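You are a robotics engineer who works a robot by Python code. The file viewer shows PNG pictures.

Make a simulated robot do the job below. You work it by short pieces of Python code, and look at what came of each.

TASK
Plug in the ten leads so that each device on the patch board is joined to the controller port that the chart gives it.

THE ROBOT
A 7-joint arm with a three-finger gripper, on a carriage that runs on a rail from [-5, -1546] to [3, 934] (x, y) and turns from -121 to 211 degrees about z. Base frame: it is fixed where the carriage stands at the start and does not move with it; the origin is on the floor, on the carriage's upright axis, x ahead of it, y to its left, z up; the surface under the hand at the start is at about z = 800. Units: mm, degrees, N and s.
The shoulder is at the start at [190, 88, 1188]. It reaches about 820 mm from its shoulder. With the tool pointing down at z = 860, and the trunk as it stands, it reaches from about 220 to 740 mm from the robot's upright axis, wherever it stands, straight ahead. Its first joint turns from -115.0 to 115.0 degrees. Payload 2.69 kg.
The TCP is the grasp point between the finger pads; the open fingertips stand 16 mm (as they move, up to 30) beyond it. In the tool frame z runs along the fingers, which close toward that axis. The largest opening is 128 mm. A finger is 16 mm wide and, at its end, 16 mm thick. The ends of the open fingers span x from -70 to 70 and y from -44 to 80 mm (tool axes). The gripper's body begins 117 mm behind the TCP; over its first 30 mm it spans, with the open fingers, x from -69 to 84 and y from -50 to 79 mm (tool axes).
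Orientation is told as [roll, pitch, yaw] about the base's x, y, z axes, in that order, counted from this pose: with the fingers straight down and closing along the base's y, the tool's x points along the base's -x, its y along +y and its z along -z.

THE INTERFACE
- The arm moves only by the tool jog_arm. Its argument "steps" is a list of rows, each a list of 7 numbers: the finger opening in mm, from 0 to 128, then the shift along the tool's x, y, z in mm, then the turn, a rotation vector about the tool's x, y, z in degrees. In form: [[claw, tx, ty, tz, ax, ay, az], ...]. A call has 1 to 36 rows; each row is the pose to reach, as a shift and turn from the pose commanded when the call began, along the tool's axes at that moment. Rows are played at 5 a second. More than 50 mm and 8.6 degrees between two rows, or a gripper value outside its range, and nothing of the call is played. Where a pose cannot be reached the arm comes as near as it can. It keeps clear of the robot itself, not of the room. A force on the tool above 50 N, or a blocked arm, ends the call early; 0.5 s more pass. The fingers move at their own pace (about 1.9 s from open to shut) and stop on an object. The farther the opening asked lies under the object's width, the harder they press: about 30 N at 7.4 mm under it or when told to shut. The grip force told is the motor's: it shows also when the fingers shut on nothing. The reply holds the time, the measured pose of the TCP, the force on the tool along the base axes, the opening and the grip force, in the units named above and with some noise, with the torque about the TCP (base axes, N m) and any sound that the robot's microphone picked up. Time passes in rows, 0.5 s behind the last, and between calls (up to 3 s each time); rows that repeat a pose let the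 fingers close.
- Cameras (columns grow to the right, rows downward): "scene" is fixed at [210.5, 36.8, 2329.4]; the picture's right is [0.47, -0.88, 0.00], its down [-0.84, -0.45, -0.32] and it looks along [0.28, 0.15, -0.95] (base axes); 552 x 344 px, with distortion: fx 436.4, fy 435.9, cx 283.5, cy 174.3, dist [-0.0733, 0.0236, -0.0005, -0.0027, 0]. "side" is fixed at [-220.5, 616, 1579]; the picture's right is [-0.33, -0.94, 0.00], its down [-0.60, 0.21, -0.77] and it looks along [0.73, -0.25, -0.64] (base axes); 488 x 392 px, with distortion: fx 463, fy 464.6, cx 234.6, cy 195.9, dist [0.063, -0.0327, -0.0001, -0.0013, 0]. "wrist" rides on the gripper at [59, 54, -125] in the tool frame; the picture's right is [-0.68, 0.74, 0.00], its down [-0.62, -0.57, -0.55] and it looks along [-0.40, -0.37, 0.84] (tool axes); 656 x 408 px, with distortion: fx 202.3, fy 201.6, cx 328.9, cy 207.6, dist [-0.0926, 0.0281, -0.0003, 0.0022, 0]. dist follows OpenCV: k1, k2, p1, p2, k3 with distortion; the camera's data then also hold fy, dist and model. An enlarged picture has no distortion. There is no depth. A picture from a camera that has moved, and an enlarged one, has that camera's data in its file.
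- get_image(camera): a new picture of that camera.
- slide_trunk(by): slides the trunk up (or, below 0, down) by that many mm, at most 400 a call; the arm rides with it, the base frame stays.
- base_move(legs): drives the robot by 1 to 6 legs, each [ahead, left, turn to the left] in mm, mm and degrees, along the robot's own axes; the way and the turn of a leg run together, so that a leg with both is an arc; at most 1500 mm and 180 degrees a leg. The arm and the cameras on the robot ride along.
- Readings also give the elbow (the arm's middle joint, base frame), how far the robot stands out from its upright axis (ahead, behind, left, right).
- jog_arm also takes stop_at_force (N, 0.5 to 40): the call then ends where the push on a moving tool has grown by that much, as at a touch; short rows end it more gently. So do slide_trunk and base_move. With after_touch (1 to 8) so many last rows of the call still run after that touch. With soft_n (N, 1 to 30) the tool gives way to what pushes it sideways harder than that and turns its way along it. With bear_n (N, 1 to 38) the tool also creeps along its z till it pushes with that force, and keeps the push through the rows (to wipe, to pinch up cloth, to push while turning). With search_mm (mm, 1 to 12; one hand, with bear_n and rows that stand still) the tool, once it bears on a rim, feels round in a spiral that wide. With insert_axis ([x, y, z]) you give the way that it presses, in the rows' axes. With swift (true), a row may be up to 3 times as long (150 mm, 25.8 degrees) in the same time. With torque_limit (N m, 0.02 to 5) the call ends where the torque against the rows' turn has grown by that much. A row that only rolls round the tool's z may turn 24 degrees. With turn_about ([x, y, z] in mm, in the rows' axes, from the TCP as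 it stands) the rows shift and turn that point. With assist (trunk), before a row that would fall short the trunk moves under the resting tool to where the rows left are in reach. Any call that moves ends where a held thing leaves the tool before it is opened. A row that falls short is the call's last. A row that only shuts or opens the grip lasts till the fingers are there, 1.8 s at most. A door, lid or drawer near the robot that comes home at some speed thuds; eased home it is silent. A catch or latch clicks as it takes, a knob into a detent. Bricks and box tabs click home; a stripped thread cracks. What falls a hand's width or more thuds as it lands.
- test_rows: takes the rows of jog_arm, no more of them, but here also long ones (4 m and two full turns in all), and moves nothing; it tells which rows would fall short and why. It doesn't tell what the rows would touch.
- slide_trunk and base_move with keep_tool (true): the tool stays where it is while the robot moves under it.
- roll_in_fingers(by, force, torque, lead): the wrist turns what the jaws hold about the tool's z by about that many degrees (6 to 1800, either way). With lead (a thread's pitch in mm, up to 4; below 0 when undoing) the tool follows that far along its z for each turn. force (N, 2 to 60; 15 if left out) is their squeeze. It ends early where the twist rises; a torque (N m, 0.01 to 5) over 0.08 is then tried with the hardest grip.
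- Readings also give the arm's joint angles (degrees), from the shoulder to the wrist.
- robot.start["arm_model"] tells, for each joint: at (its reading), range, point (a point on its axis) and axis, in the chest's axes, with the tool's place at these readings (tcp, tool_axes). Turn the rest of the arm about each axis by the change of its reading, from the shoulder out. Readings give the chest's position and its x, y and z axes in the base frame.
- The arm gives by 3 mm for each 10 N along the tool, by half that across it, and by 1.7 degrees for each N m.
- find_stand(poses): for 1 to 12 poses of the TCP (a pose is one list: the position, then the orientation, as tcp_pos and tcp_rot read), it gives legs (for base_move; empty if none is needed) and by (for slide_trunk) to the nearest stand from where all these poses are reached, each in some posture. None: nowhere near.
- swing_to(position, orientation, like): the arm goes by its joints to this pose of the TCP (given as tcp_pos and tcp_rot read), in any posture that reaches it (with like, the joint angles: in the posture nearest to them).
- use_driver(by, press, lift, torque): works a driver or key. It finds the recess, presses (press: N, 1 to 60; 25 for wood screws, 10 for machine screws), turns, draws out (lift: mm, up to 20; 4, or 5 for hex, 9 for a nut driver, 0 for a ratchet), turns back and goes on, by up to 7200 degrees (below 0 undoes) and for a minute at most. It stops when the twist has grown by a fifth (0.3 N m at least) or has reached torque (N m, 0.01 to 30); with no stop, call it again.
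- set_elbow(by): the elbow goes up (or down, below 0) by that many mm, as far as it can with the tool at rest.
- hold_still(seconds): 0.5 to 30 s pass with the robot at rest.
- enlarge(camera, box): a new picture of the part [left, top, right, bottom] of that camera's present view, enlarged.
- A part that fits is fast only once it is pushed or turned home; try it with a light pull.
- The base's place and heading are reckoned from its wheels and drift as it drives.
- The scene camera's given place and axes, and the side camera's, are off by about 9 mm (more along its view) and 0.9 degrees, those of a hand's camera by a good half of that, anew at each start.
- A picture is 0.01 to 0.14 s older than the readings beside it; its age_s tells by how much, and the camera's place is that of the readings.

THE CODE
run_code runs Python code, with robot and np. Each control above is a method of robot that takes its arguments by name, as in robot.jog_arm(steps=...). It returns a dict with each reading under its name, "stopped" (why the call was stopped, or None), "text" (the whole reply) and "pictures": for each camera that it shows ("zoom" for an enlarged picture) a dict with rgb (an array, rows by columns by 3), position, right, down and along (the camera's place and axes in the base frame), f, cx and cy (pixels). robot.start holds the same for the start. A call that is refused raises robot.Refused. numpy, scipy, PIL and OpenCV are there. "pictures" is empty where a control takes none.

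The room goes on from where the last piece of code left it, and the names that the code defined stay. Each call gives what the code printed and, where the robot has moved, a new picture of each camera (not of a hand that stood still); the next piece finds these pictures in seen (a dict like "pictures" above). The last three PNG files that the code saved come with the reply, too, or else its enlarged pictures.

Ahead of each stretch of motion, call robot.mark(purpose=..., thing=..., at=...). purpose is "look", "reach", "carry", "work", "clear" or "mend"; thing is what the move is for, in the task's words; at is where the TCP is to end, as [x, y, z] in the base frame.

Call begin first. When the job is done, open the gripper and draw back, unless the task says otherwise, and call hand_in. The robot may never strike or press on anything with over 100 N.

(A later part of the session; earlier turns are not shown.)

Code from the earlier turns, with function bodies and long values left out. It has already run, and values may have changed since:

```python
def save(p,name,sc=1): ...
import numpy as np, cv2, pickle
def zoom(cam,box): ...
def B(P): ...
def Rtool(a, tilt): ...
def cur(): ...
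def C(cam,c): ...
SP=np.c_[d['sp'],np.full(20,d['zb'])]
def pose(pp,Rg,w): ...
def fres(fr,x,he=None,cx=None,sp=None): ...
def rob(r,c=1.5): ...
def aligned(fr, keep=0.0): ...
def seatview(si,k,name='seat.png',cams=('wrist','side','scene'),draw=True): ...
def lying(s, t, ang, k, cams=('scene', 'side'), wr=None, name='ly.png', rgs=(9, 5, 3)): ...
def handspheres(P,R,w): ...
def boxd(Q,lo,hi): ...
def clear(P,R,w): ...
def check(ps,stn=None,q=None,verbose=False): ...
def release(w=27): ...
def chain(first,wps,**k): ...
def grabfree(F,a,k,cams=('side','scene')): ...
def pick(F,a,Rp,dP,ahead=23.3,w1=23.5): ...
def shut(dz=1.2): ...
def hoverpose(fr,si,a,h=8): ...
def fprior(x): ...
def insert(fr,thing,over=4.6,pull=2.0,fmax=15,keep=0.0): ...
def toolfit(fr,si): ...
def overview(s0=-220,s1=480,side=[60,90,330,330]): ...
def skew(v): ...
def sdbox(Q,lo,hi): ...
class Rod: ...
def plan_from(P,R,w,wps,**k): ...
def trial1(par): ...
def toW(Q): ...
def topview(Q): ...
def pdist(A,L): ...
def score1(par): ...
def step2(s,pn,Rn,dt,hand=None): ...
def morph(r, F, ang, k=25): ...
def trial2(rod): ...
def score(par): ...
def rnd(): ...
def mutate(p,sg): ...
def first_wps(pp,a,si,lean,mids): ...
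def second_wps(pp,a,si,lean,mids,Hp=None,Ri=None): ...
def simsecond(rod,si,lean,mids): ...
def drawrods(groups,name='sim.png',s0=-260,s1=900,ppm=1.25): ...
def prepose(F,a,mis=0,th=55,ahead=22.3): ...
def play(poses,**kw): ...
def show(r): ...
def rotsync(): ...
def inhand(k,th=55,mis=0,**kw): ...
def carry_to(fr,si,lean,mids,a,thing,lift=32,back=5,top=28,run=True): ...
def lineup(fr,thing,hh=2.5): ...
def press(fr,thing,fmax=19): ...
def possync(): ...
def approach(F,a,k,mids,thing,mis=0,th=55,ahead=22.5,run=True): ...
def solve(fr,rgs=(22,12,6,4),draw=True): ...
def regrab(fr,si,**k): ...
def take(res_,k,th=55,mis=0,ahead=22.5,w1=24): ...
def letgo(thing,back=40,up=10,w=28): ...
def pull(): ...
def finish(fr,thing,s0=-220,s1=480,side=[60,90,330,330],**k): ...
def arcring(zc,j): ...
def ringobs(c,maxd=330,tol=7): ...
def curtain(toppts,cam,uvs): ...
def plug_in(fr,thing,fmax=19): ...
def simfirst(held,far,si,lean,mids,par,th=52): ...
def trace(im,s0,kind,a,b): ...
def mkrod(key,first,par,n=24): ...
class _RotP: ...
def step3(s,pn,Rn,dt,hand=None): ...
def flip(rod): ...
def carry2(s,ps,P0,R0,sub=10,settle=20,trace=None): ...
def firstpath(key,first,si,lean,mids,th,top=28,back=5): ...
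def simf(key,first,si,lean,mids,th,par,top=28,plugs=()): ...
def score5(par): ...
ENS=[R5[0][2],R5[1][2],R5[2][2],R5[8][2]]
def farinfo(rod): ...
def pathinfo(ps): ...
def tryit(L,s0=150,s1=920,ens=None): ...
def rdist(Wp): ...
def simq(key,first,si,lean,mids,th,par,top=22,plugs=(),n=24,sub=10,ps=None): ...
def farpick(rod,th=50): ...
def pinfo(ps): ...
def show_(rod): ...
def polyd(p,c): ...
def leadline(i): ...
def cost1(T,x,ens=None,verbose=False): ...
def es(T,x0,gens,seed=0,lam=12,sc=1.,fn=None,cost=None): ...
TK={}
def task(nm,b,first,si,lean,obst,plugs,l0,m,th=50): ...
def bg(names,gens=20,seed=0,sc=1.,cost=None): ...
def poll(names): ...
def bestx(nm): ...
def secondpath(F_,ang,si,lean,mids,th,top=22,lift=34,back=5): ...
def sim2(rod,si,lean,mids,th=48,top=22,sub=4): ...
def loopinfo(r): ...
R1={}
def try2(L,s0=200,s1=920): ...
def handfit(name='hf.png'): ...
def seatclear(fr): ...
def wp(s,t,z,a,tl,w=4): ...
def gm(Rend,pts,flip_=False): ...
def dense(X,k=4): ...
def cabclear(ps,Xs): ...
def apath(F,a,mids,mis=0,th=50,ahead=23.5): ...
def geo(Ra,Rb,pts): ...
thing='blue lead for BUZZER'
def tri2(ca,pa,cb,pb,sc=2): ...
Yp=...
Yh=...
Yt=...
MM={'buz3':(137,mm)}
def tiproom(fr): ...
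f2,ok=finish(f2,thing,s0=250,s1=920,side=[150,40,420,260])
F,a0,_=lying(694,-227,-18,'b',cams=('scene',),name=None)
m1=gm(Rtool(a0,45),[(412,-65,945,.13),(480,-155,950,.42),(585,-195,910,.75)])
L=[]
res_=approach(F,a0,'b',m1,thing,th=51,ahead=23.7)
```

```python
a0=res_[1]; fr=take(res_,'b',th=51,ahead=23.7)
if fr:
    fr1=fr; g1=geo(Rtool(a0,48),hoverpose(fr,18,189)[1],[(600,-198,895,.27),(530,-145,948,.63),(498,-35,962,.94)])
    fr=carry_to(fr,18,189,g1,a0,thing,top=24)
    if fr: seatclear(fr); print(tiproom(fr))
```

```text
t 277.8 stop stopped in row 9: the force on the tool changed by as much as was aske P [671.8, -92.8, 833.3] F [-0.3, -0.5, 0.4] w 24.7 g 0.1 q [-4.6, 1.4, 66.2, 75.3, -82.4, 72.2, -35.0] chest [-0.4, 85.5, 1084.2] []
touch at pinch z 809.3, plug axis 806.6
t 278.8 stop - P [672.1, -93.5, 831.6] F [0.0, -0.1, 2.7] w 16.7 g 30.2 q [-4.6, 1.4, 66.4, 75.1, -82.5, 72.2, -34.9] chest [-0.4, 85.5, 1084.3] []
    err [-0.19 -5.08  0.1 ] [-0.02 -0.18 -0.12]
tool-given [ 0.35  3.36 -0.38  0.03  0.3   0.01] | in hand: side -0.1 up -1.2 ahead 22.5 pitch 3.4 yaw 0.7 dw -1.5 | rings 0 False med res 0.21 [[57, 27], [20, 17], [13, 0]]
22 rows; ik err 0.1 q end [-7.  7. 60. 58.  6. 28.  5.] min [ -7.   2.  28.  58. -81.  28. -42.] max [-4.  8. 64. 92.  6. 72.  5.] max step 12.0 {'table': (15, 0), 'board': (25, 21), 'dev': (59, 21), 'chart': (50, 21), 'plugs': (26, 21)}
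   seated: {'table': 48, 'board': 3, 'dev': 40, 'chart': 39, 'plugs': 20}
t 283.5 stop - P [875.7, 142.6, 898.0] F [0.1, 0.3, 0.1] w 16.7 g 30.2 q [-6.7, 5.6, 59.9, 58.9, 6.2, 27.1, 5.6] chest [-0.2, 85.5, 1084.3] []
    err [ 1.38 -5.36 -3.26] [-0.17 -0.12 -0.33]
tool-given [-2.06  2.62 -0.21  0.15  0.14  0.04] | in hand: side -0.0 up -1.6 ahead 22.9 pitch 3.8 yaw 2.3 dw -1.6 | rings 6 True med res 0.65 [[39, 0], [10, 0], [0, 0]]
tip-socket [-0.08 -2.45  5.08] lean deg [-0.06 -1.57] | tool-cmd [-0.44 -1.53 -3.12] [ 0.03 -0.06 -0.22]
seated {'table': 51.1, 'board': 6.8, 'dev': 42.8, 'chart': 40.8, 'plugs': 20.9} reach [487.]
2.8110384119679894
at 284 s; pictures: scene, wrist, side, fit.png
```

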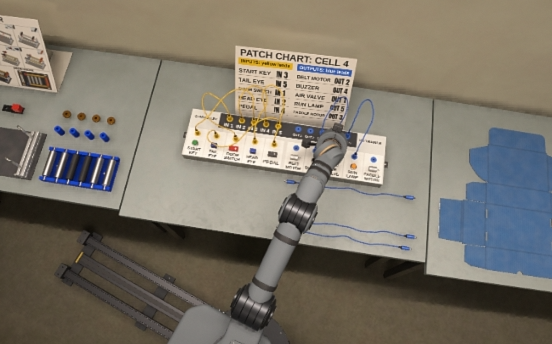

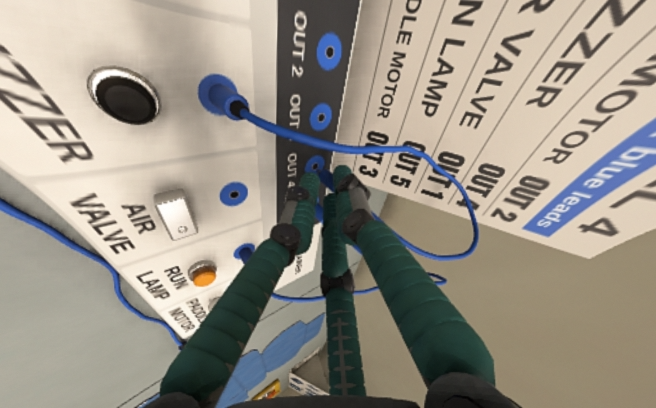

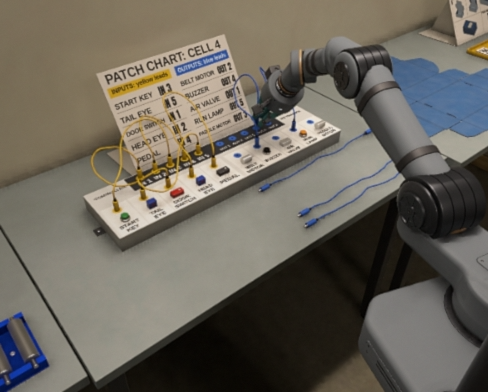

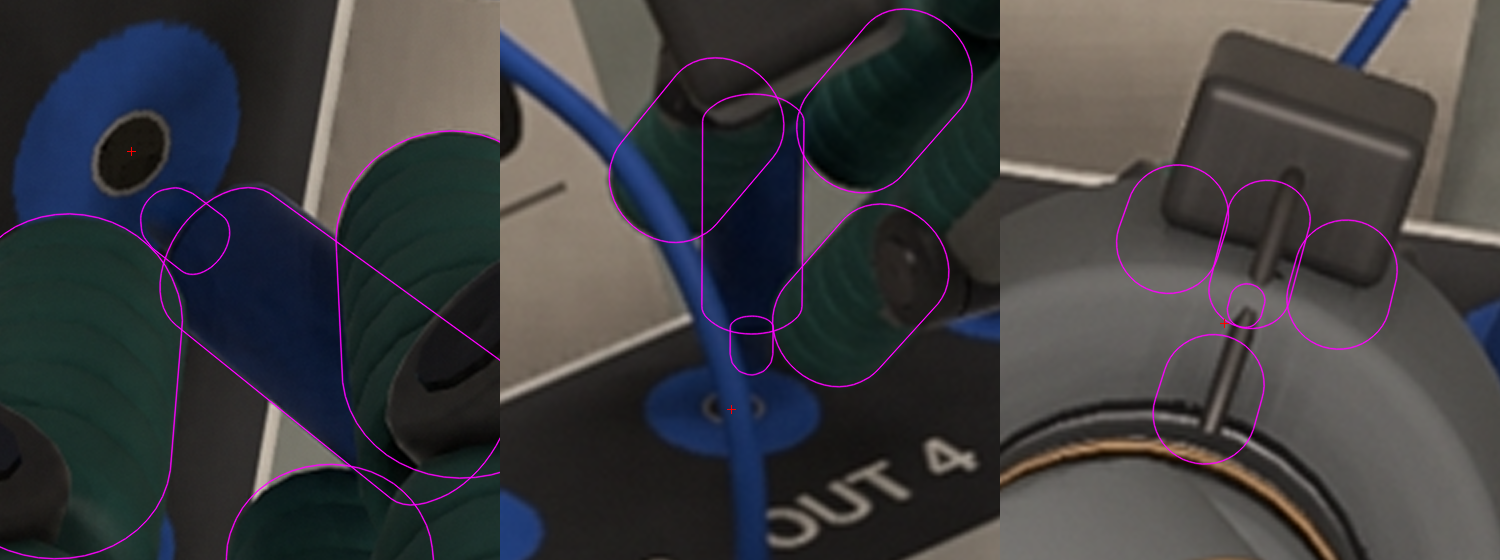

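```python
f2,ok=finish(fr,thing,s0=250,s1=920,side=[150,40,420,260])
```

```text
t 284.5 stop - P [875.5, 144.9, 897.4] F [-0.4, 0.3, 0.8] w 16.7 g 29.7 q [-5.2, 4.2, 59.8, 59.7, 10.4, 26.4, 2.9] chest [-0.3, 85.4, 1084.3] []
    err [ 1.15 -4.2  -1.46] [ 0.14 -0.15 -0.28]
tool-given [-2.03  2.7  -0.32  0.05  0.19  0.08] | in hand: side -0.0 up -1.7 ahead 23.1 pitch 3.9 yaw 2.5 dw -1.7 | rings 6 True med res 0.45 [[37, 5], [13, 0], [0, 0]]
tip-socket [-0.16  0.74  4.11] lean deg [-0.14  0.  ] | tool-cmd [-0.61 -0.87 -1.61] [ 0.22  0.01 -0.16]
t 287.2 stop stopped in row 11: the force on the tool changed by as much as was ask P [875.1, 143.6, 882.5] F [-2.3, -0.2, 5.0] w 16.7 g 29.3 q [-4.2, 3.0, 61.3, 61.1, 14.5, 22.5, 0.7] chest [-0.2, 84.4, 1084.3] ['heard: snap']
    err [ 0.71 -4.76  0.08] [ 0.18 -0.83 -0.11]
t 289.3 stop stopped in row 7: the force on the tool changed by as much as was aske P [875.4, 144.7, 883.8] F [0.8, 1.9, -3.1] w 16.7 g 29.7 q [-4.9, 3.8, 61.4, 59.3, 11.2, 25.6, 2.3] chest [0.3, 85.1, 1085.8] []
    err [ 1.01 -3.66  0.12] [ 0.02  0.29 -0.03]
4 rings; tool-cmd [-0.9  -0.94  0.29] pinch over socket [-0.33 -0.08 22.9 ] depth if not slipped 9.2
snap True held True
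t 290.8 stop - P [849.0, 139.3, 926.2] F [0.1, 1.0, 0.2] w 27.2 g 0.0 q [-4.3, 3.6, 50.9, 71.5, 14.0, 23.5, 0.3] chest [-0.1, 85.1, 1085.7] []
    err [-0.8  -3.92  1.39] [-0.01  0.07 -0.28]
at 291 s; pictures: scene, wrist, side, a.png, top.png, side.png
```

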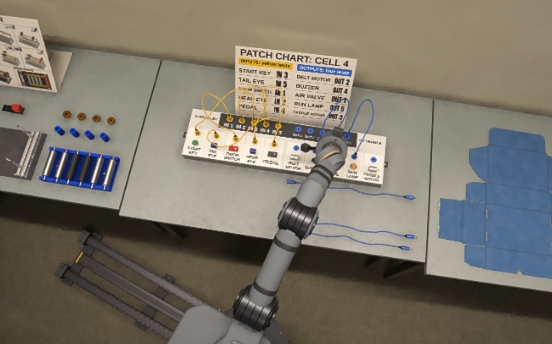

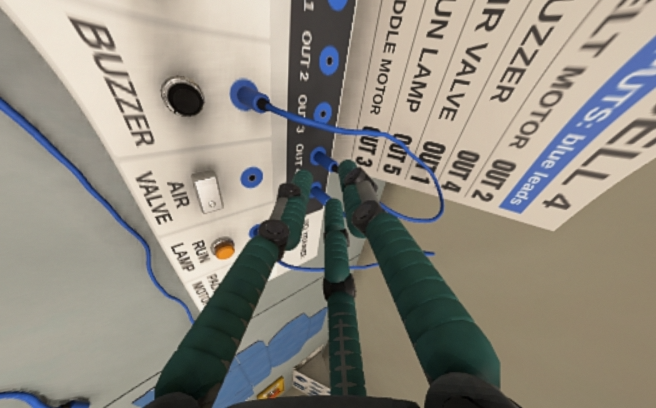

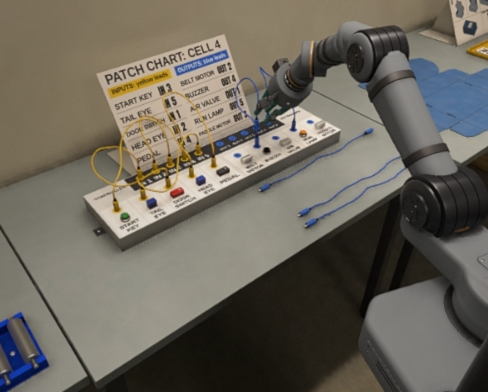

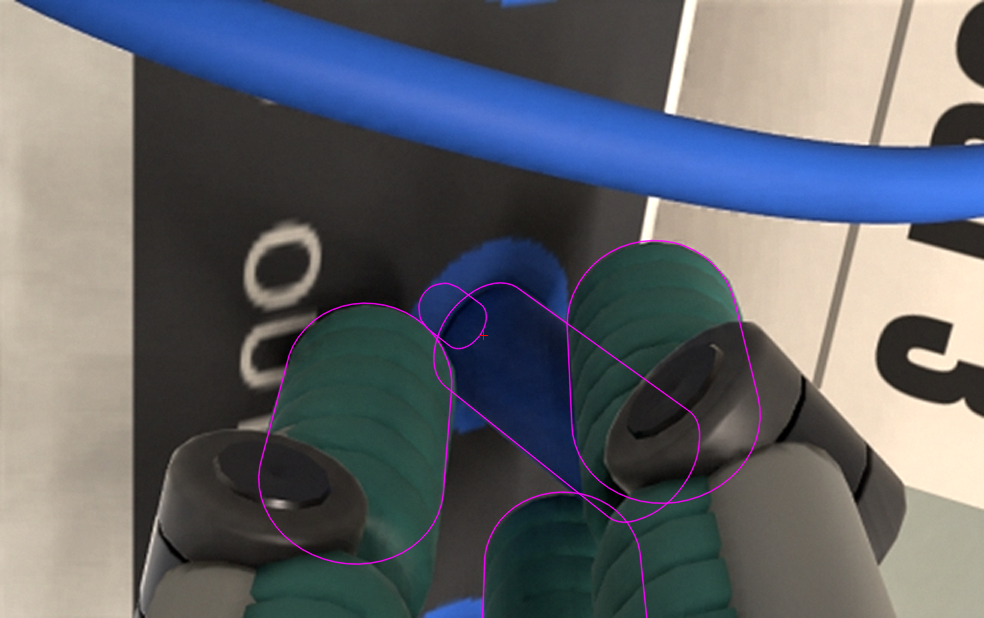

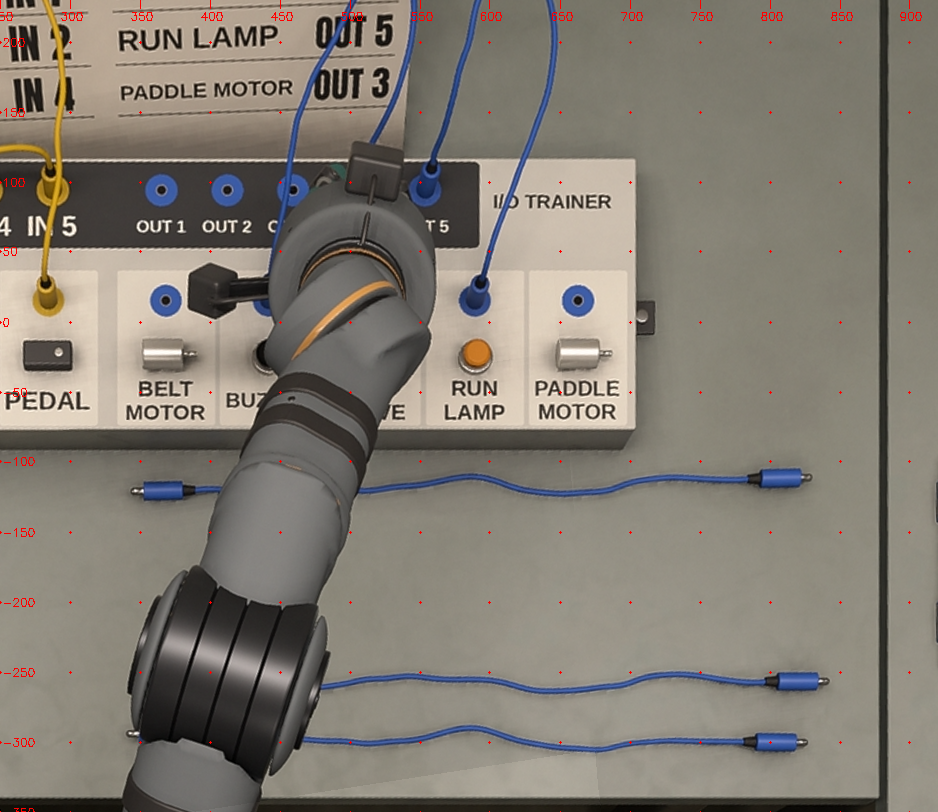

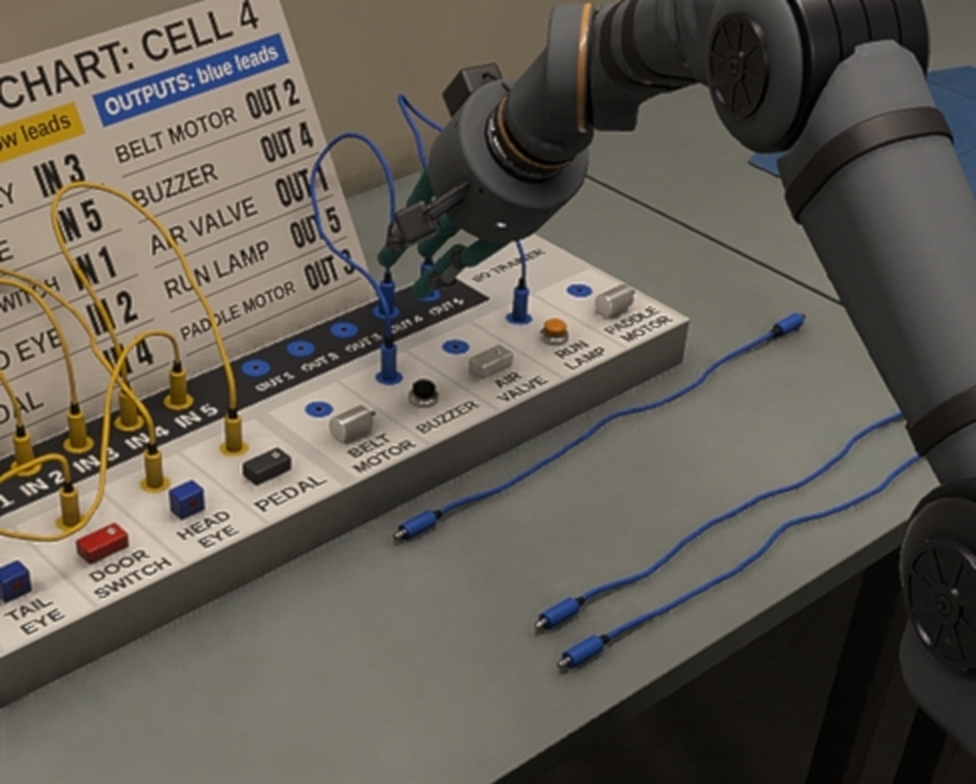

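```python
for lean in(128,132,136,140,146):
    P,R,_=pose(SP[5]+[0,0,23.5],Rtool(lean,-40),16)
    print(lean,{k:round(v) for k,v in clear(P,R,16).items()},rdist(P-280*R[:,2]).round(0),[cabclear([pose(SP[5]+[0,0,z],Rtool(lean,-40),24) for z in(24,41,63)],[Y_[:,:3]]) for Y_ in(Yp,Yh,Yt[:4])])
TK['belt4a']=dict(TK['belt4'],lean=(136,146),od=48,kl=.004,dmax=465,x0=np.r_[138,np.ravel([(260,-205,860,88,38),(170,-195,895,82,30),(320,-150,908,90,5),(375,-65,922,128,-33)])].astype(float))
TK['belt4b']=dict(TK['belt4a'],x0=np.r_[140,bestx('belt4')[1:]])
pr=[bg(['belt4a'],18,seed=1,sc=.7),bg(['belt4b'],18,seed=2,sc=.7)]
for p_ in pr: p_.join(140)
poll(['belt4a','belt4b'])
```

```text
128 {'table': 48, 'board': 4, 'dev': 6, 'chart': 93, 'plugs': 19} [524.] [[18, 22, 28], [30, 47, 69], [25, 41, 62]]
132 {'table': 48, 'board': 4, 'dev': 6, 'chart': 93, 'plugs': 22} [510.] [[20, 25, 31], [32, 48, 70], [30, 44, 65]]
136 {'table': 48, 'board': 4, 'dev': 6, 'chart': 94, 'plugs': 26} [497.] [[21, 27, 34], [35, 51, 72], [36, 49, 69]]
140 {'table': 48, 'board': 4, 'dev': 6, 'chart': 94, 'plugs': 30} [483.] [[22, 29, 37], [38, 54, 75], [43, 55, 74]]
146 {'table': 48, 'board': 4, 'dev': 3, 'chart': 95, 'plugs': 37} [464.] [[25, 31, 37], [43, 59, 80], [55, 66, 78]]
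belt4a 12 0.43 6.0 139.0 [[241, -163, 858, 93, 34], [174, -211, 891, 76, 33], [323, -141, 920, 88, 13], [381, -57, 923, 133, -31]]
belt4b 12 0.35 6.2 138.0 [[287, -199, 870, 98, 42], [168, -211, 879, 73, 39], [347, -167, 899, 94, -9], [405, -50, 933, 129, -32]]
at 291 s; pictures: none, as the robot has not moved
```

```python
for p_ in pr: p_.join(120)
poll(['belt4a','belt4b']); G_=[]
for nm in('belt4a','belt4b'): G_.append(cost1(dict(TK[nm],cut=1e9),bestx(nm),verbose=True))
drawrods(G_,s0=100,s1=920,ppm=1.3)
```

```text
belt4a 17 0.29 6.0 139.0 [[240, -165, 857, 94, 34], [176, -203, 893, 79, 33], [320, -143, 920, 82, 12], [381, -55, 918, 135, -29]]
belt4b 17 0.26 6.1 138.0 [[284, -199, 868, 97, 43], [173, -205, 881, 69, 39], [347, -170, 896, 96, -8], [397, -49, 936, 127, -33]]
rows 28 d 490 clear 18 ['(618,-249,809) -28° d467 c65', '(616,-244,807) -21° d439 c77', '(605,-243,807) -20° d436 c77', '(603,-249,809) -25° d449 c73'] [0. 0. 0. 0.]
rows 28 d 498 clear 18 ['(621,-246,809) -27° d463 c65', '(616,-243,807) -20° d437 c77', '(600,-242,807) -19° d432 c78', '(608,-252,809) -26° d452 c72'] [0. 0. 0. 0.]
at 291 s; pictures: sim.png
```

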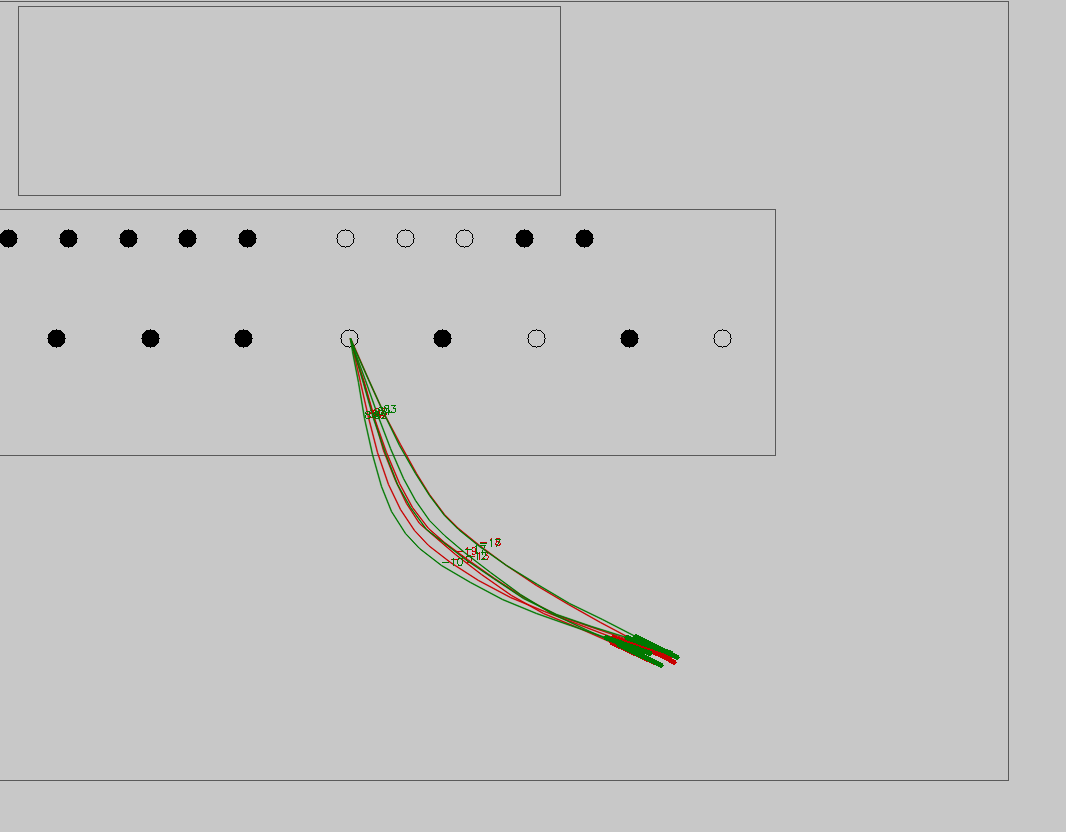

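```python
thing='blue lead for BELT MOTOR'
mm=[(255,-180,858,94,34),(172,-193,892,79,33),(320,-145,918,84,10),(379,-56,920,133,-31)]; MM['belt4']=(139,mm)
G_=cost1(dict(TK['belt4a'],cut=1e9),np.r_[139,np.ravel(mm)],verbose=True)
F,a0,_=lying(364,-256,180,'b',cams=('side',),name=None)
print(B(cur()[0]))
m1=gm(Rtool(a0,45),[(490,-40,952,.1),(468,-150,935,.48),(445,-235,895,.85)])
res_=approach(F,a0,'b',m1,thing,th=50,ahead=23.7)
```

```text
rows 28 d 490 clear 17 ['(623,-252,809) -33° d485 c58', '(620,-247,807) -23° d446 c74', '(604,-244,807) -21° d436 c77', '(603,-252,809) -27° d453 c71'] [6.2 0.  0.  0.1]
plug front [ 362.97 -256.5   807.34] heading 178.8 az 108.0 pitch -1.8 [42]
[[500.64  49.88 910.93]]
turn 110.0 about tool z 87.0
19 rows; ik err 0.0 q end [ 5. 16. 60. 84. 11. 91. 31.] min [-6.  4. 31. 74. -0. 24.  1.] max [ 5. 16. 60. 90. 14. 92. 35.] max step 7.0 {'table': (22, 18), 'board': (48, 0), 'dev': (44, 0), 'chart': (93, 0), 'plugs': (45, 0)}
   grasp ik 0.0 [ 3. 17. 62. 86. 14. 87. 31.] {'table': 2, 'board': 106, 'dev': 127, 'chart': 273, 'plugs': 166}
t 295.0 stop - P [555.1, 123.7, 850.6] F [-0.5, -0.7, 0.3] w 27.2 g 0.1 q [5.4, 15.3, 59.9, 84.0, 11.1, 90.8, 31.6] chest [-0.2, 85.0, 1085.8] []
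    err [ 1.18 -0.73 -2.55] [-0.2  -0.06 -0.17]
plug [ 364.2  -256.11  806.83] moved [ 0.77 -1.03 -0.51] az 109.1 pitch 0.5 tool-cmd [ 1.08  1.07 -1.98] [-0.4  -0.14  0.08] [64, 25, 28] [117, 85, 40]
at 295 s; pictures: scene, wrist, side, free.png
```

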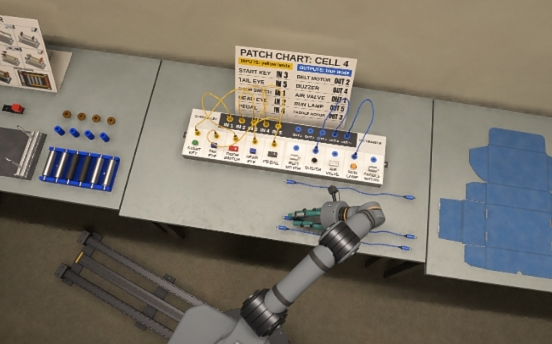

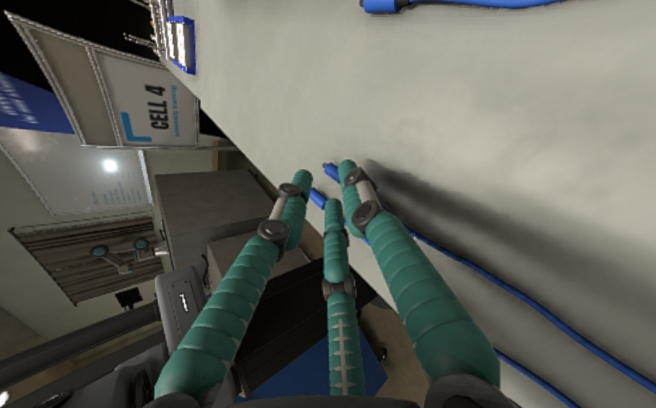

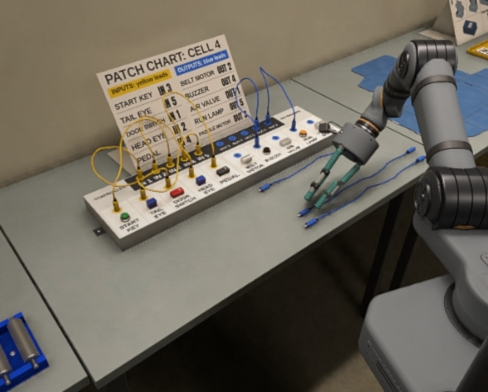

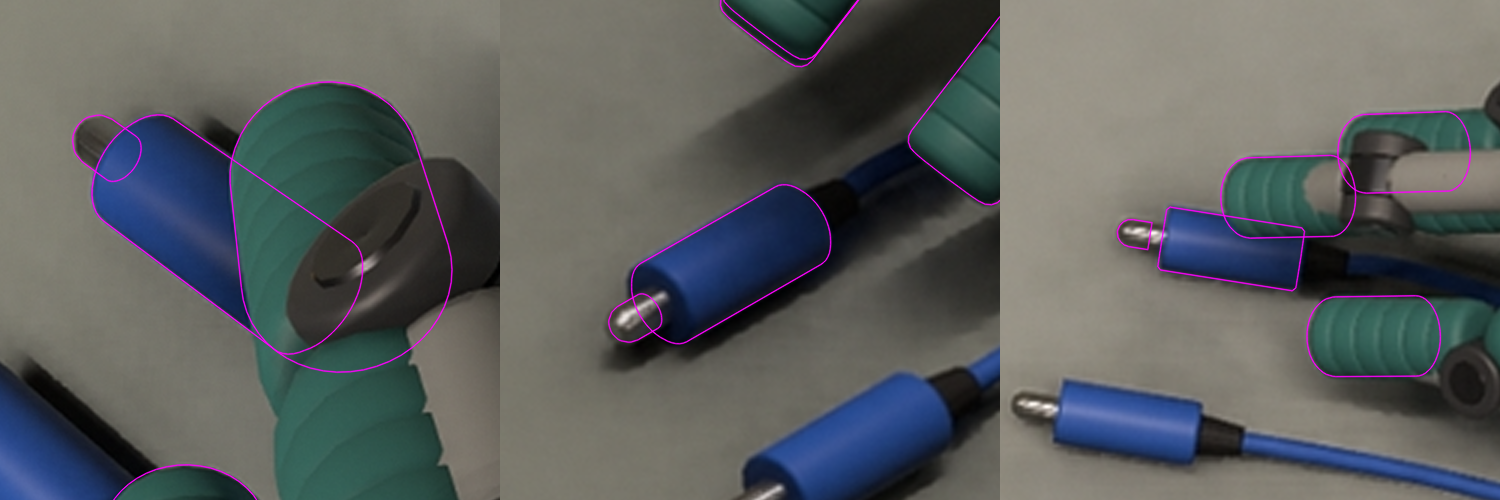

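```python
mm=[(245,-172,857,94,34),(165,-198,893,79,33),(320,-143,920,82,12),(381,-55,918,134,-30)]; MM['belt4']=(139,mm)
G_=cost1(dict(TK['belt4a'],cut=1e9),np.r_[139,np.ravel(mm)],verbose=True)
zs2=C('side',zoom('side',[200,50,340,162])); zc2=C('scene',zoom('scene',[280,85,400,160]))
a0=res_[1]; fr=take(res_,'b',th=50,ahead=23.8)
if fr:
    fr1=fr; fr=carry_to(fr,5,139,mm,a0,thing,top=22)
    if fr: seatclear(fr); print(tiproom(fr))
```

```text
rows 28 d 489 clear 17 ['(615,-250,809) -28° d462 c67', '(611,-245,808) -20° d433 c79', '(596,-242,807) -18° d427 c80', '(596,-249,809) -23° d439 c77'] [0. 0. 0. 0.]
t 297.3 stop stopped in row 9: the force on the tool changed by as much as was aske P [549.0, 133.6, 832.4] F [0.1, -0.3, 0.7] w 24.6 g 0.0 q [3.9, 16.2, 61.5, 85.9, 13.8, 86.7, 31.1] chest [0.1, 86.3, 1085.2] []
touch at pinch z 808.7, plug axis 806.8
t 298.3 stop - P [548.8, 135.1, 831.4] F [-0.1, 0.6, 0.5] w 16.6 g 29.5 q [3.9, 16.2, 61.7, 85.9, 13.9, 86.6, 31.1] chest [0.3, 86.3, 1085.3] []
    err [-2.1  -1.45  0.22] [-0.23 -0.13 -0.13]
tool-given [ 0.59  2.66  0.77 -0.18 -0.03  0.19] | in hand: side 0.3 up -1.2 ahead 24.5 pitch 5.0 yaw 1.8 dw -1.4 | rings 0 False med res 0.35 [[72, 26], [10, 11], [19, 0]]
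25 rows; ik err 0.1 q end [-29.   3.  58.  64. -65.  60. 112.] min [-34.   3.  24.  62. -65.  43.  32.] max [  4.  24.  60. 119.  44.  87. 112.] max step 17.0 {'table': (14, 0), 'board': (26, 24), 'dev': (14, 24), 'chart': (108, 24), 'plugs': (36, 24)}
   seated: {'table': 49, 'board': 5, 'dev': 6, 'chart': 96, 'plugs': 30}
t 303.8 stop - P [762.9, 266.0, 904.8] F [0.0, 0.6, -0.8] w 16.6 g 30.5 q [-29.8, 3.0, 57.2, 64.5, -65.1, 59.9, 111.8] chest [0.3, 86.4, 1085.3] []
    err [ 0.23 -3.92  2.26] [-0.21 -0.16  0.24]
tool-given [-1.27  2.7  -0.07 -0.04  0.05  0.11] | in hand: side 0.1 up -1.2 ahead 24.4 pitch 6.2 yaw 1.4 dw -1.9 | rings 6 True med res 0.37 [[50, 14], [17, 12], [6, 0]]
tip-socket [-1.12  0.05 11.  ] lean deg [-0.59  0.78] | tool-cmd [-0.93 -0.57  2.36] [-0.24 -0.09  0.31]
seated {'table': 46.2, 'board': 1.9, 'dev': 5.8, 'chart': 93.5, 'plugs': 27.8} reach [480.]
3.527235379073261
at 304 s; pictures: scene, wrist, side, fit.png
```

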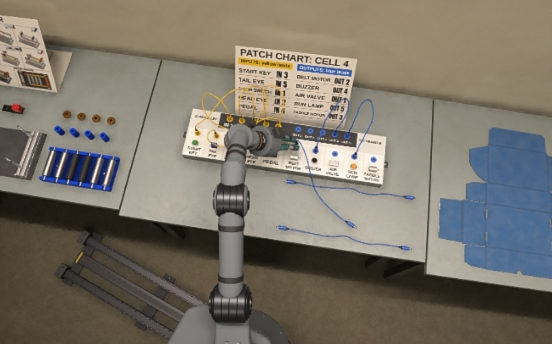

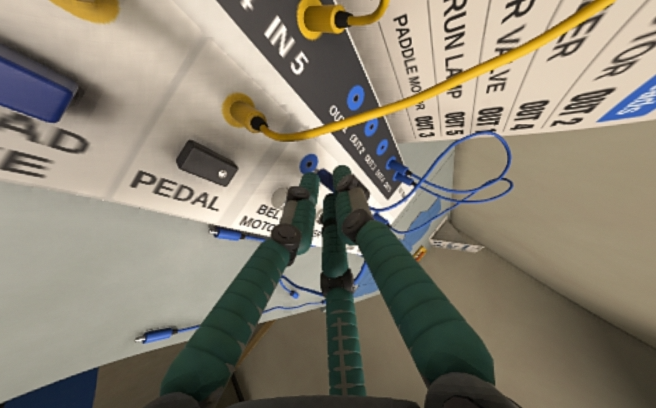

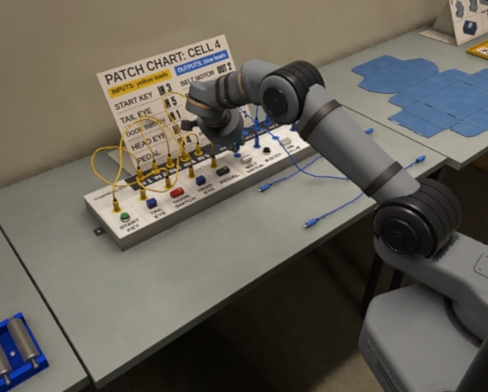

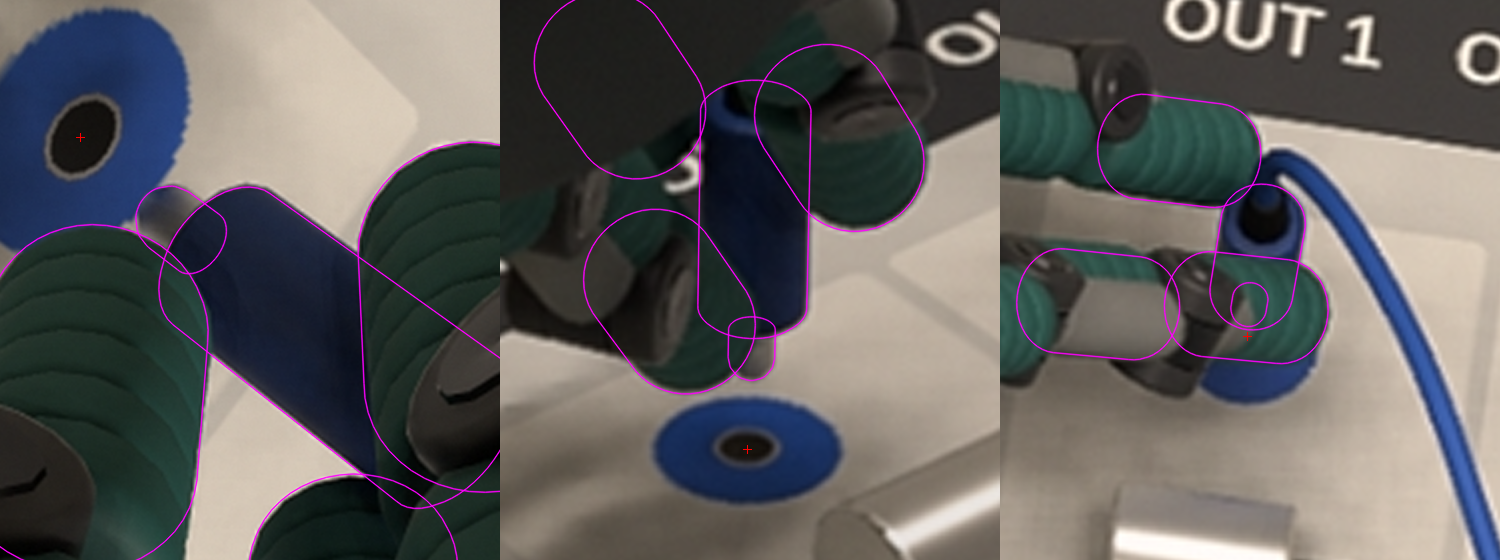

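```python
f2,ok=finish(fr,thing,s0=250,s1=920,side=[150,40,420,260])
```

```text
t 304.9 stop - P [761.8, 267.5, 896.0] F [0.3, -0.2, -0.2] w 16.6 g 29.3 q [-30.1, 3.1, 58.2, 65.6, -67.1, 58.5, 115.3] chest [0.2, 86.3, 1085.3] []
    err [-1.49 -3.03  2.08] [ 0.29 -0.23  0.12]
tool-given [-0.67  1.85 -0.28 -0.   -0.06  0.07] | in hand: side 0.1 up -1.2 ahead 24.3 pitch 6.2 yaw 1.1 dw -2.0 | rings 4 True med res 0.29 [[8, 22], [11, 5], [5, 0]]
tip-socket [-0.14 -0.39  2.03] lean deg [0.47 0.71] | tool-cmd [-1.41 -1.47  1.53] [ 0.22 -0.35  0.17]
t 307.3 stop stopped in row 10: the force on the tool changed by as much as was ask P [764.2, 267.8, 883.8] F [-2.7, -0.6, 4.4] w 16.6 g 29.9 q [-30.4, 2.8, 61.4, 62.2, -68.4, 60.5, 114.9] chest [-0.2, 85.1, 1083.9] ['heard: snap']
    err [ 0.38 -3.72 -0.36] [-0.55 -0.57 -0.25]
t 309.1 stop stopped in row 7: the force on the tool changed by as much as was aske P [764.4, 266.1, 885.2] F [-2.3, 0.0, -0.9] w 16.6 g 30.0 q [-30.0, 2.8, 61.1, 61.6, -66.6, 60.7, 112.9] chest [-0.2, 85.7, 1085.2] []
    err [ 0.58 -5.42  0.29] [ 0.19  0.33 -0.36]
6 rings; tool-cmd [-0.15 -1.37 -0.57] pinch over socket [ 1.04 -0.06 24.15] depth if not slipped 9.2
snap True held True
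t 310.6 stop - P [743.5, 284.9, 922.7] F [0.5, 0.0, 0.5] w 27.8 g 0.1 q [-31.9, 2.2, 54.2, 67.1, -67.0, 63.4, 112.7] chest [-0.3, 85.7, 1085.1] []
    err [-0.2  -3.54 -2.35] [ 0.01 -0.3  -0.07]
at 311 s; pictures: scene, wrist, side, a.png, top.png, side.png
```

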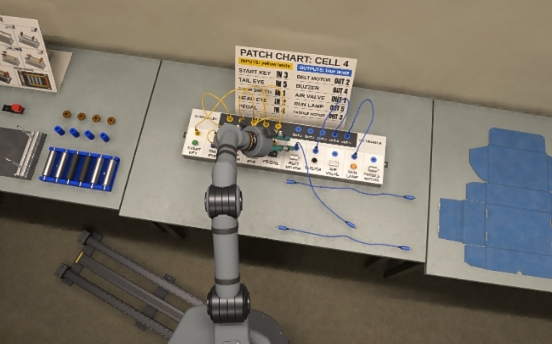

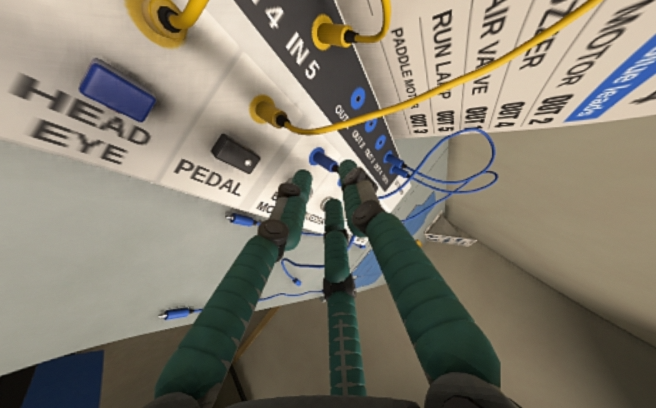

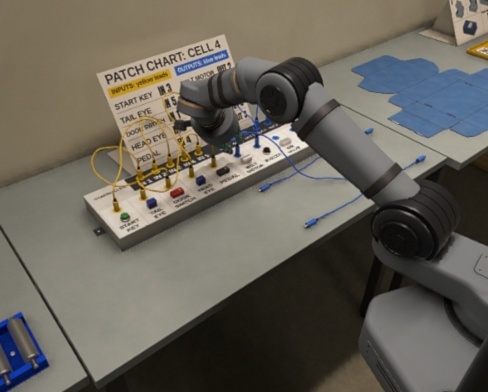

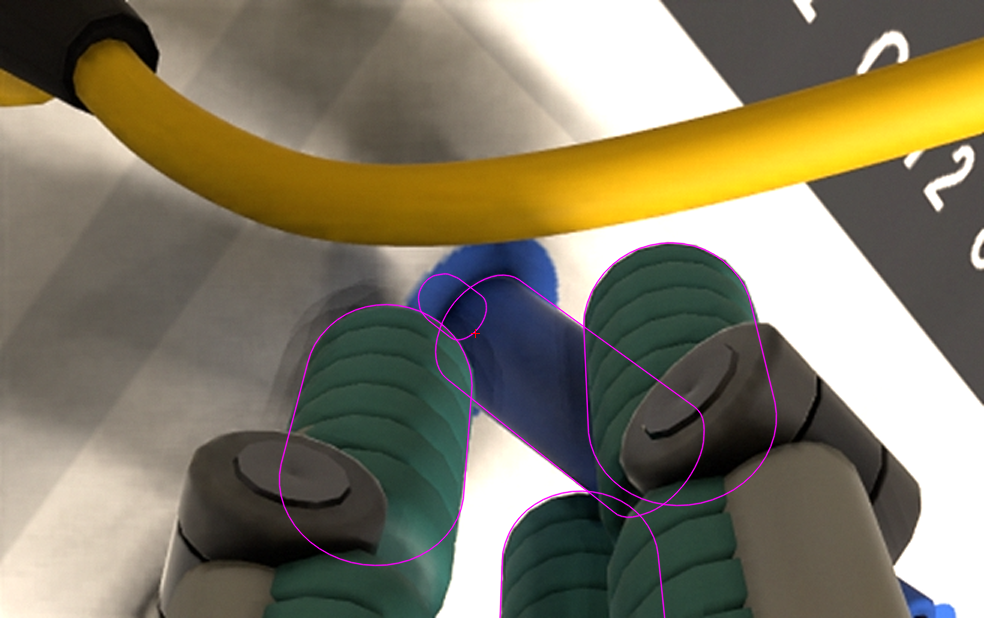

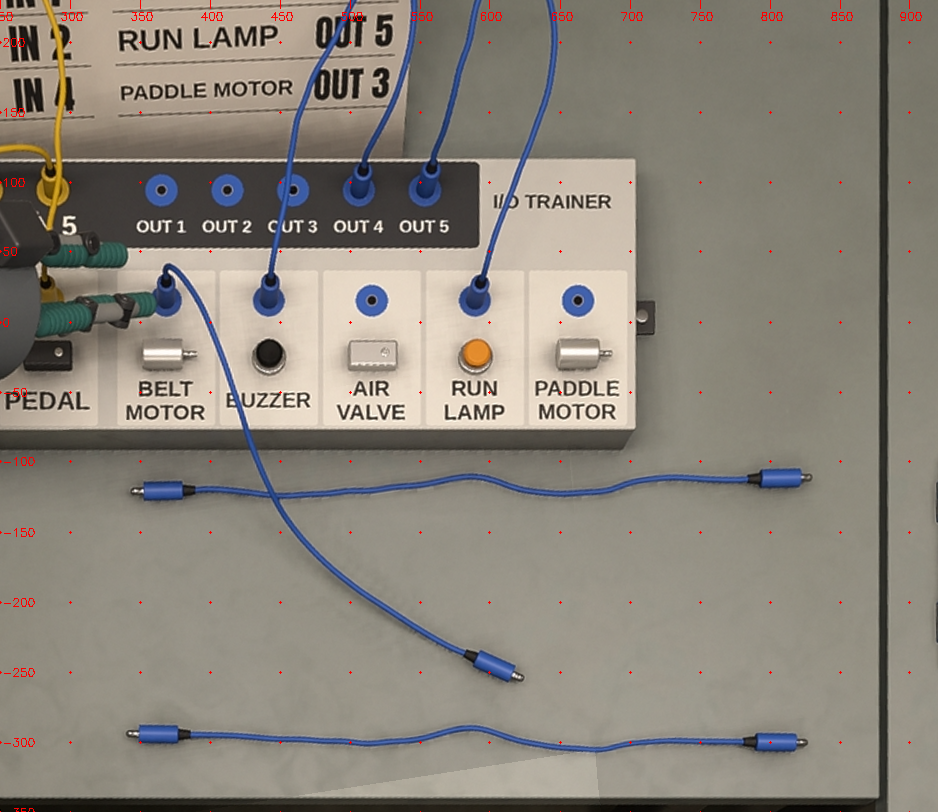

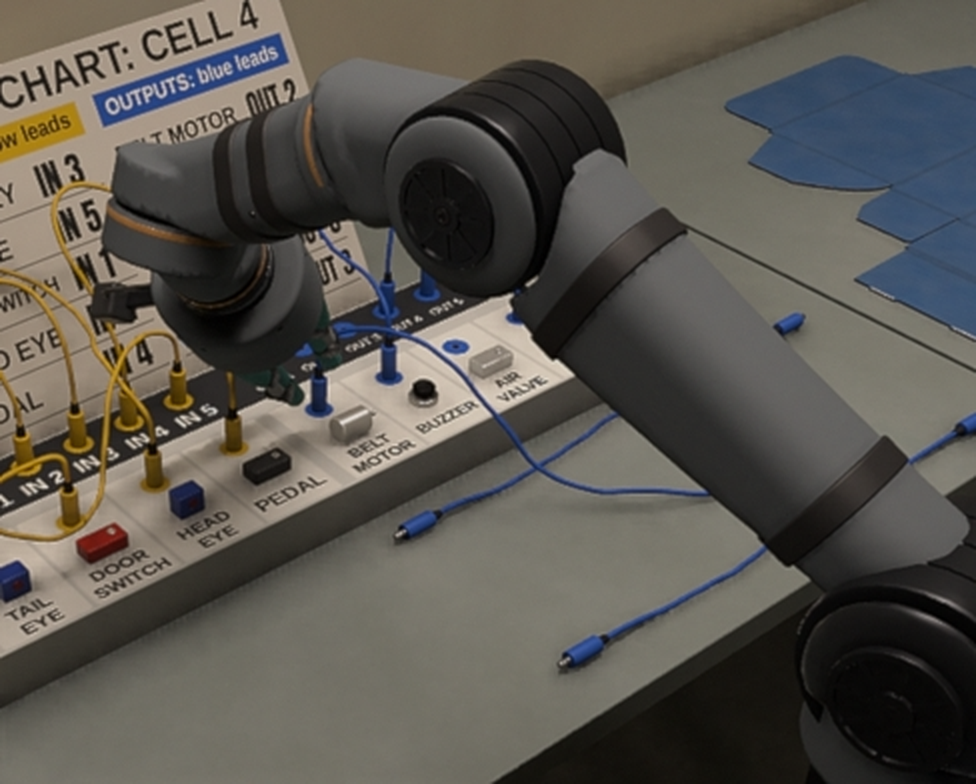

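```python
save(zs2,'zs.png',2); save(zc2,'zc.png',2)
```

```text
at 311 s; pictures: zs.png, zc.png
```

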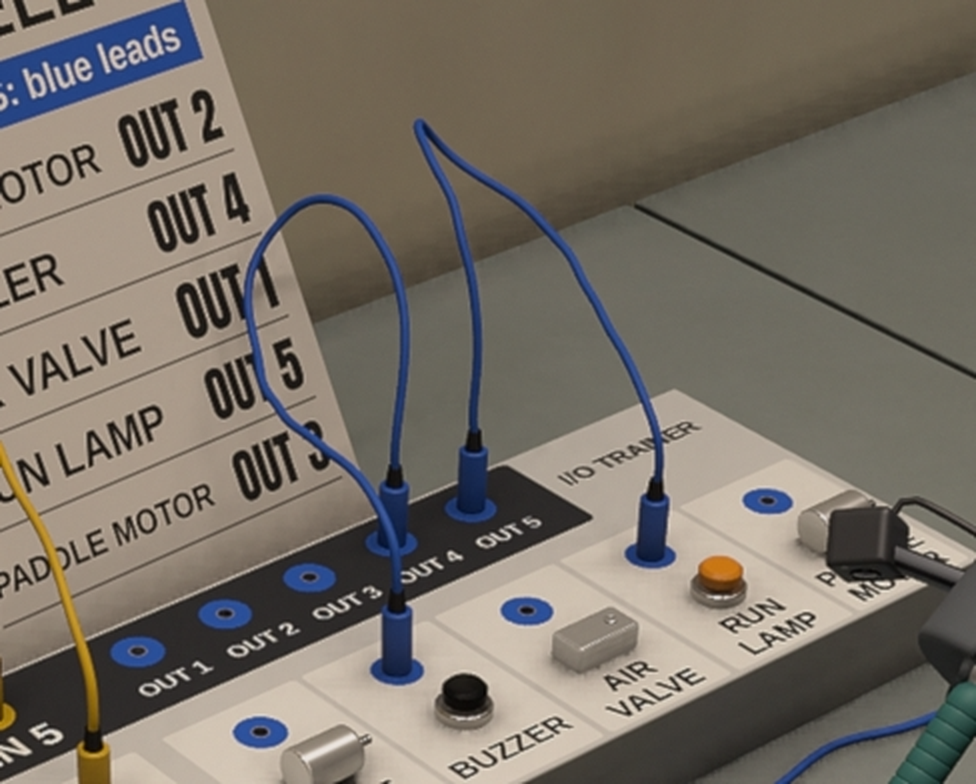

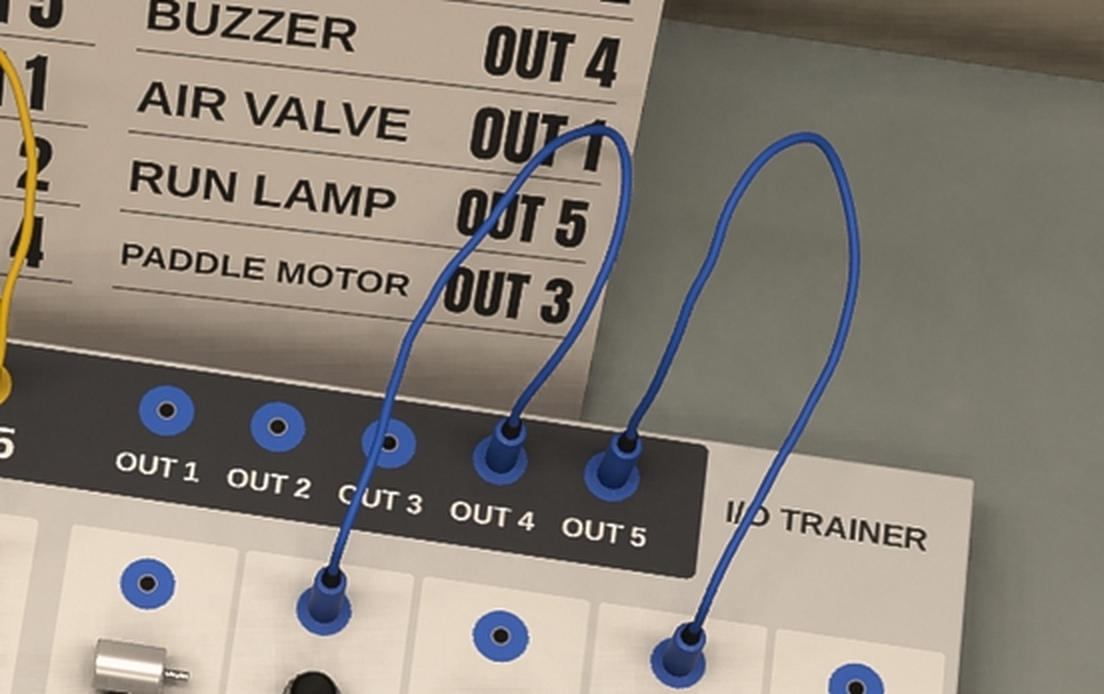

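```python
Bz=tri2(zs2,[(398,595),(390,530),(360,480),(305,430),(265,380),(248,300),(270,230),(320,198),(375,230),(402,300),(402,390),(394,470)],zc2,[(332,572),(355,505),(380,430),(408,335),(455,260),(520,180),(565,137),(605,130),(628,180),(612,265),(570,345),(513,422)])
Br=tri2(zs2,[(657,482),(652,415),(615,335),(570,255),(520,200),(460,165),(420,122),(445,185),(468,260),(477,350),(474,432)],zc2,[(692,627),(735,535),(790,440),(838,345),(855,240),(840,165),(805,135),(750,170),(715,250),(675,340),(630,437)])
print(Bz.round(0),Br.round(0),sep='\n')
F,a0,_=lying(616,-251,-24,'b',cams=('scene',),name=None)
R1['belt4']=[simq(('b',4),'left',5,139,MM['belt4'][1],50,p,n=18,sub=4,plugs=[8,19,6,18]) for p in ENS]; print([show_(r) for r in R1['belt4']])
m1=gm(Rtool(a0,46),[(340,-65,945,.13),(405,-160,950,.42),(510,-208,910,.75)])
print(cabclear(apath(F,a0,m1,th=51),[r.nodes() for r in R1['belt4']]),cabclear(apath(F,a0,m1,th=51),[Yp[:,:3],Yh[:,:3]]))
approach(F,a0,'b',m1,thing,th=51,ahead=24,run=False)
L=[]
for lean,s_ in((180,385),(188,395),(196,403)):
    L.append(('belt4',16,lean,geo(Rtool(a0,47),Rtool(lean,-39),[(520,-215,895,.27),(440,-150,945,.63),(s_+3,-35,955,.94)]),51,22))
G2=try2(L,s0=200,s1=700)
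for A in G2: print(cabclear(A[0].pi[-14:],[Bz[:,:3]]))
```

```text
[[441.   2. 880.   0.]
 [443.  11. 905.   0.]
 [447.  34. 915.   0.]
 [454.  77. 917.   0.]
 [468. 121. 916.   0.]
 [496. 167. 926.   0.]
 [500. 158. 961.   0.]
 [523. 152. 971.   0.]
 [528. 121. 967.   0.]
 [522.  96. 946.   0.]
 [512.  83. 913.   0.]
 [504.  77. 880.   0.]]
[[584.   0. 881.   1.]
 [586.   8. 908.   0.]
 [600.  47. 925.   0.]
 [617.  94. 938.   0.]
 [620. 131. 949.   0.]
 [613. 163. 956.   0.]
 [592. 167. 980.   1.]
 [565. 120. 976.   0.]
 [558.  96. 953.   0.]
 [553.  82. 918.   0.]
 [551.  79. 881.   0.]]
plug front [ 615.52 -251.4   807.34] heading -24.3 az 264.9 pitch 0.4 [64]
['(613,-249,809) -26° d457 c69', '(607,-244,807) -19° d429 c81', '(600,-242,807) -19° d430 c79', '(591,-252,809) -23° d437 c79']
turn 142.0 about tool z -133.0
[12, 18, 26, 30, 31, 34, 38, 37, 39, 43, 48, 55, 63, 69, 75, 80, 75, 69, 63, 56, 45, 25, 19] [27, 42, 60, 75, 93, 113, 132, 152, 169, 183, 198, 212, 211, 205, 200, 195, 190, 185, 182, 181, 174, 151, 144]
23 rows; ik err 0.0 q end [-10.  -2.  62.  78. -76.  83. -34.] min [-32.  -2.  31.  68. -76.  64. -39.] max [-10.   2.  62.  90. -51.  85. 110.] max step 10.0 {'table': (21, 22), 'board': (43, 0), 'dev': (28, 0), 'chart': (129, 0), 'plugs': (36, 0)}
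   grasp ik 0.0 [ -9.  -2.  65.  79. -77.  80. -31.] {'table': 2, 'board': 74, 'dev': 101, 'chart': 246, 'plugs': 129}
belt4 ['apex(328,130,148)', 'apex(353,162,109)', 'apex(344,78,190)', 'apex(390,169,91)'] [ 25. 473.  32.] seat {'board': 5, 'dev': 44, 'plugs': 18} 471
belt4 ['apex(326,126,152)', 'apex(346,157,118)', 'apex(344,76,191)', 'apex(376,169,92)'] [ 24. 469.  32.] seat {'board': 5, 'dev': 43, 'plugs': 23} 467
belt4 ['apex(324,121,156)', 'apex(340,149,129)', 'apex(344,74,192)', 'apex(363,168,91)'] [ 23. 469.  32.] seat {'board': 5, 'dev': 43, 'plugs': 24} 468
[161, 148, 132, 115, 99, 83, 59, 39, 26, 18, 18, 20, 22, 23]
[165, 152, 136, 118, 98, 79, 56, 36, 25, 15, 16, 17, 19, 17]
[169, 157, 141, 121, 99, 77, 54, 34, 23, 13, 13, 15, 13, 11]
at 311 s; pictures: scene, wrist, side, sim.png
```

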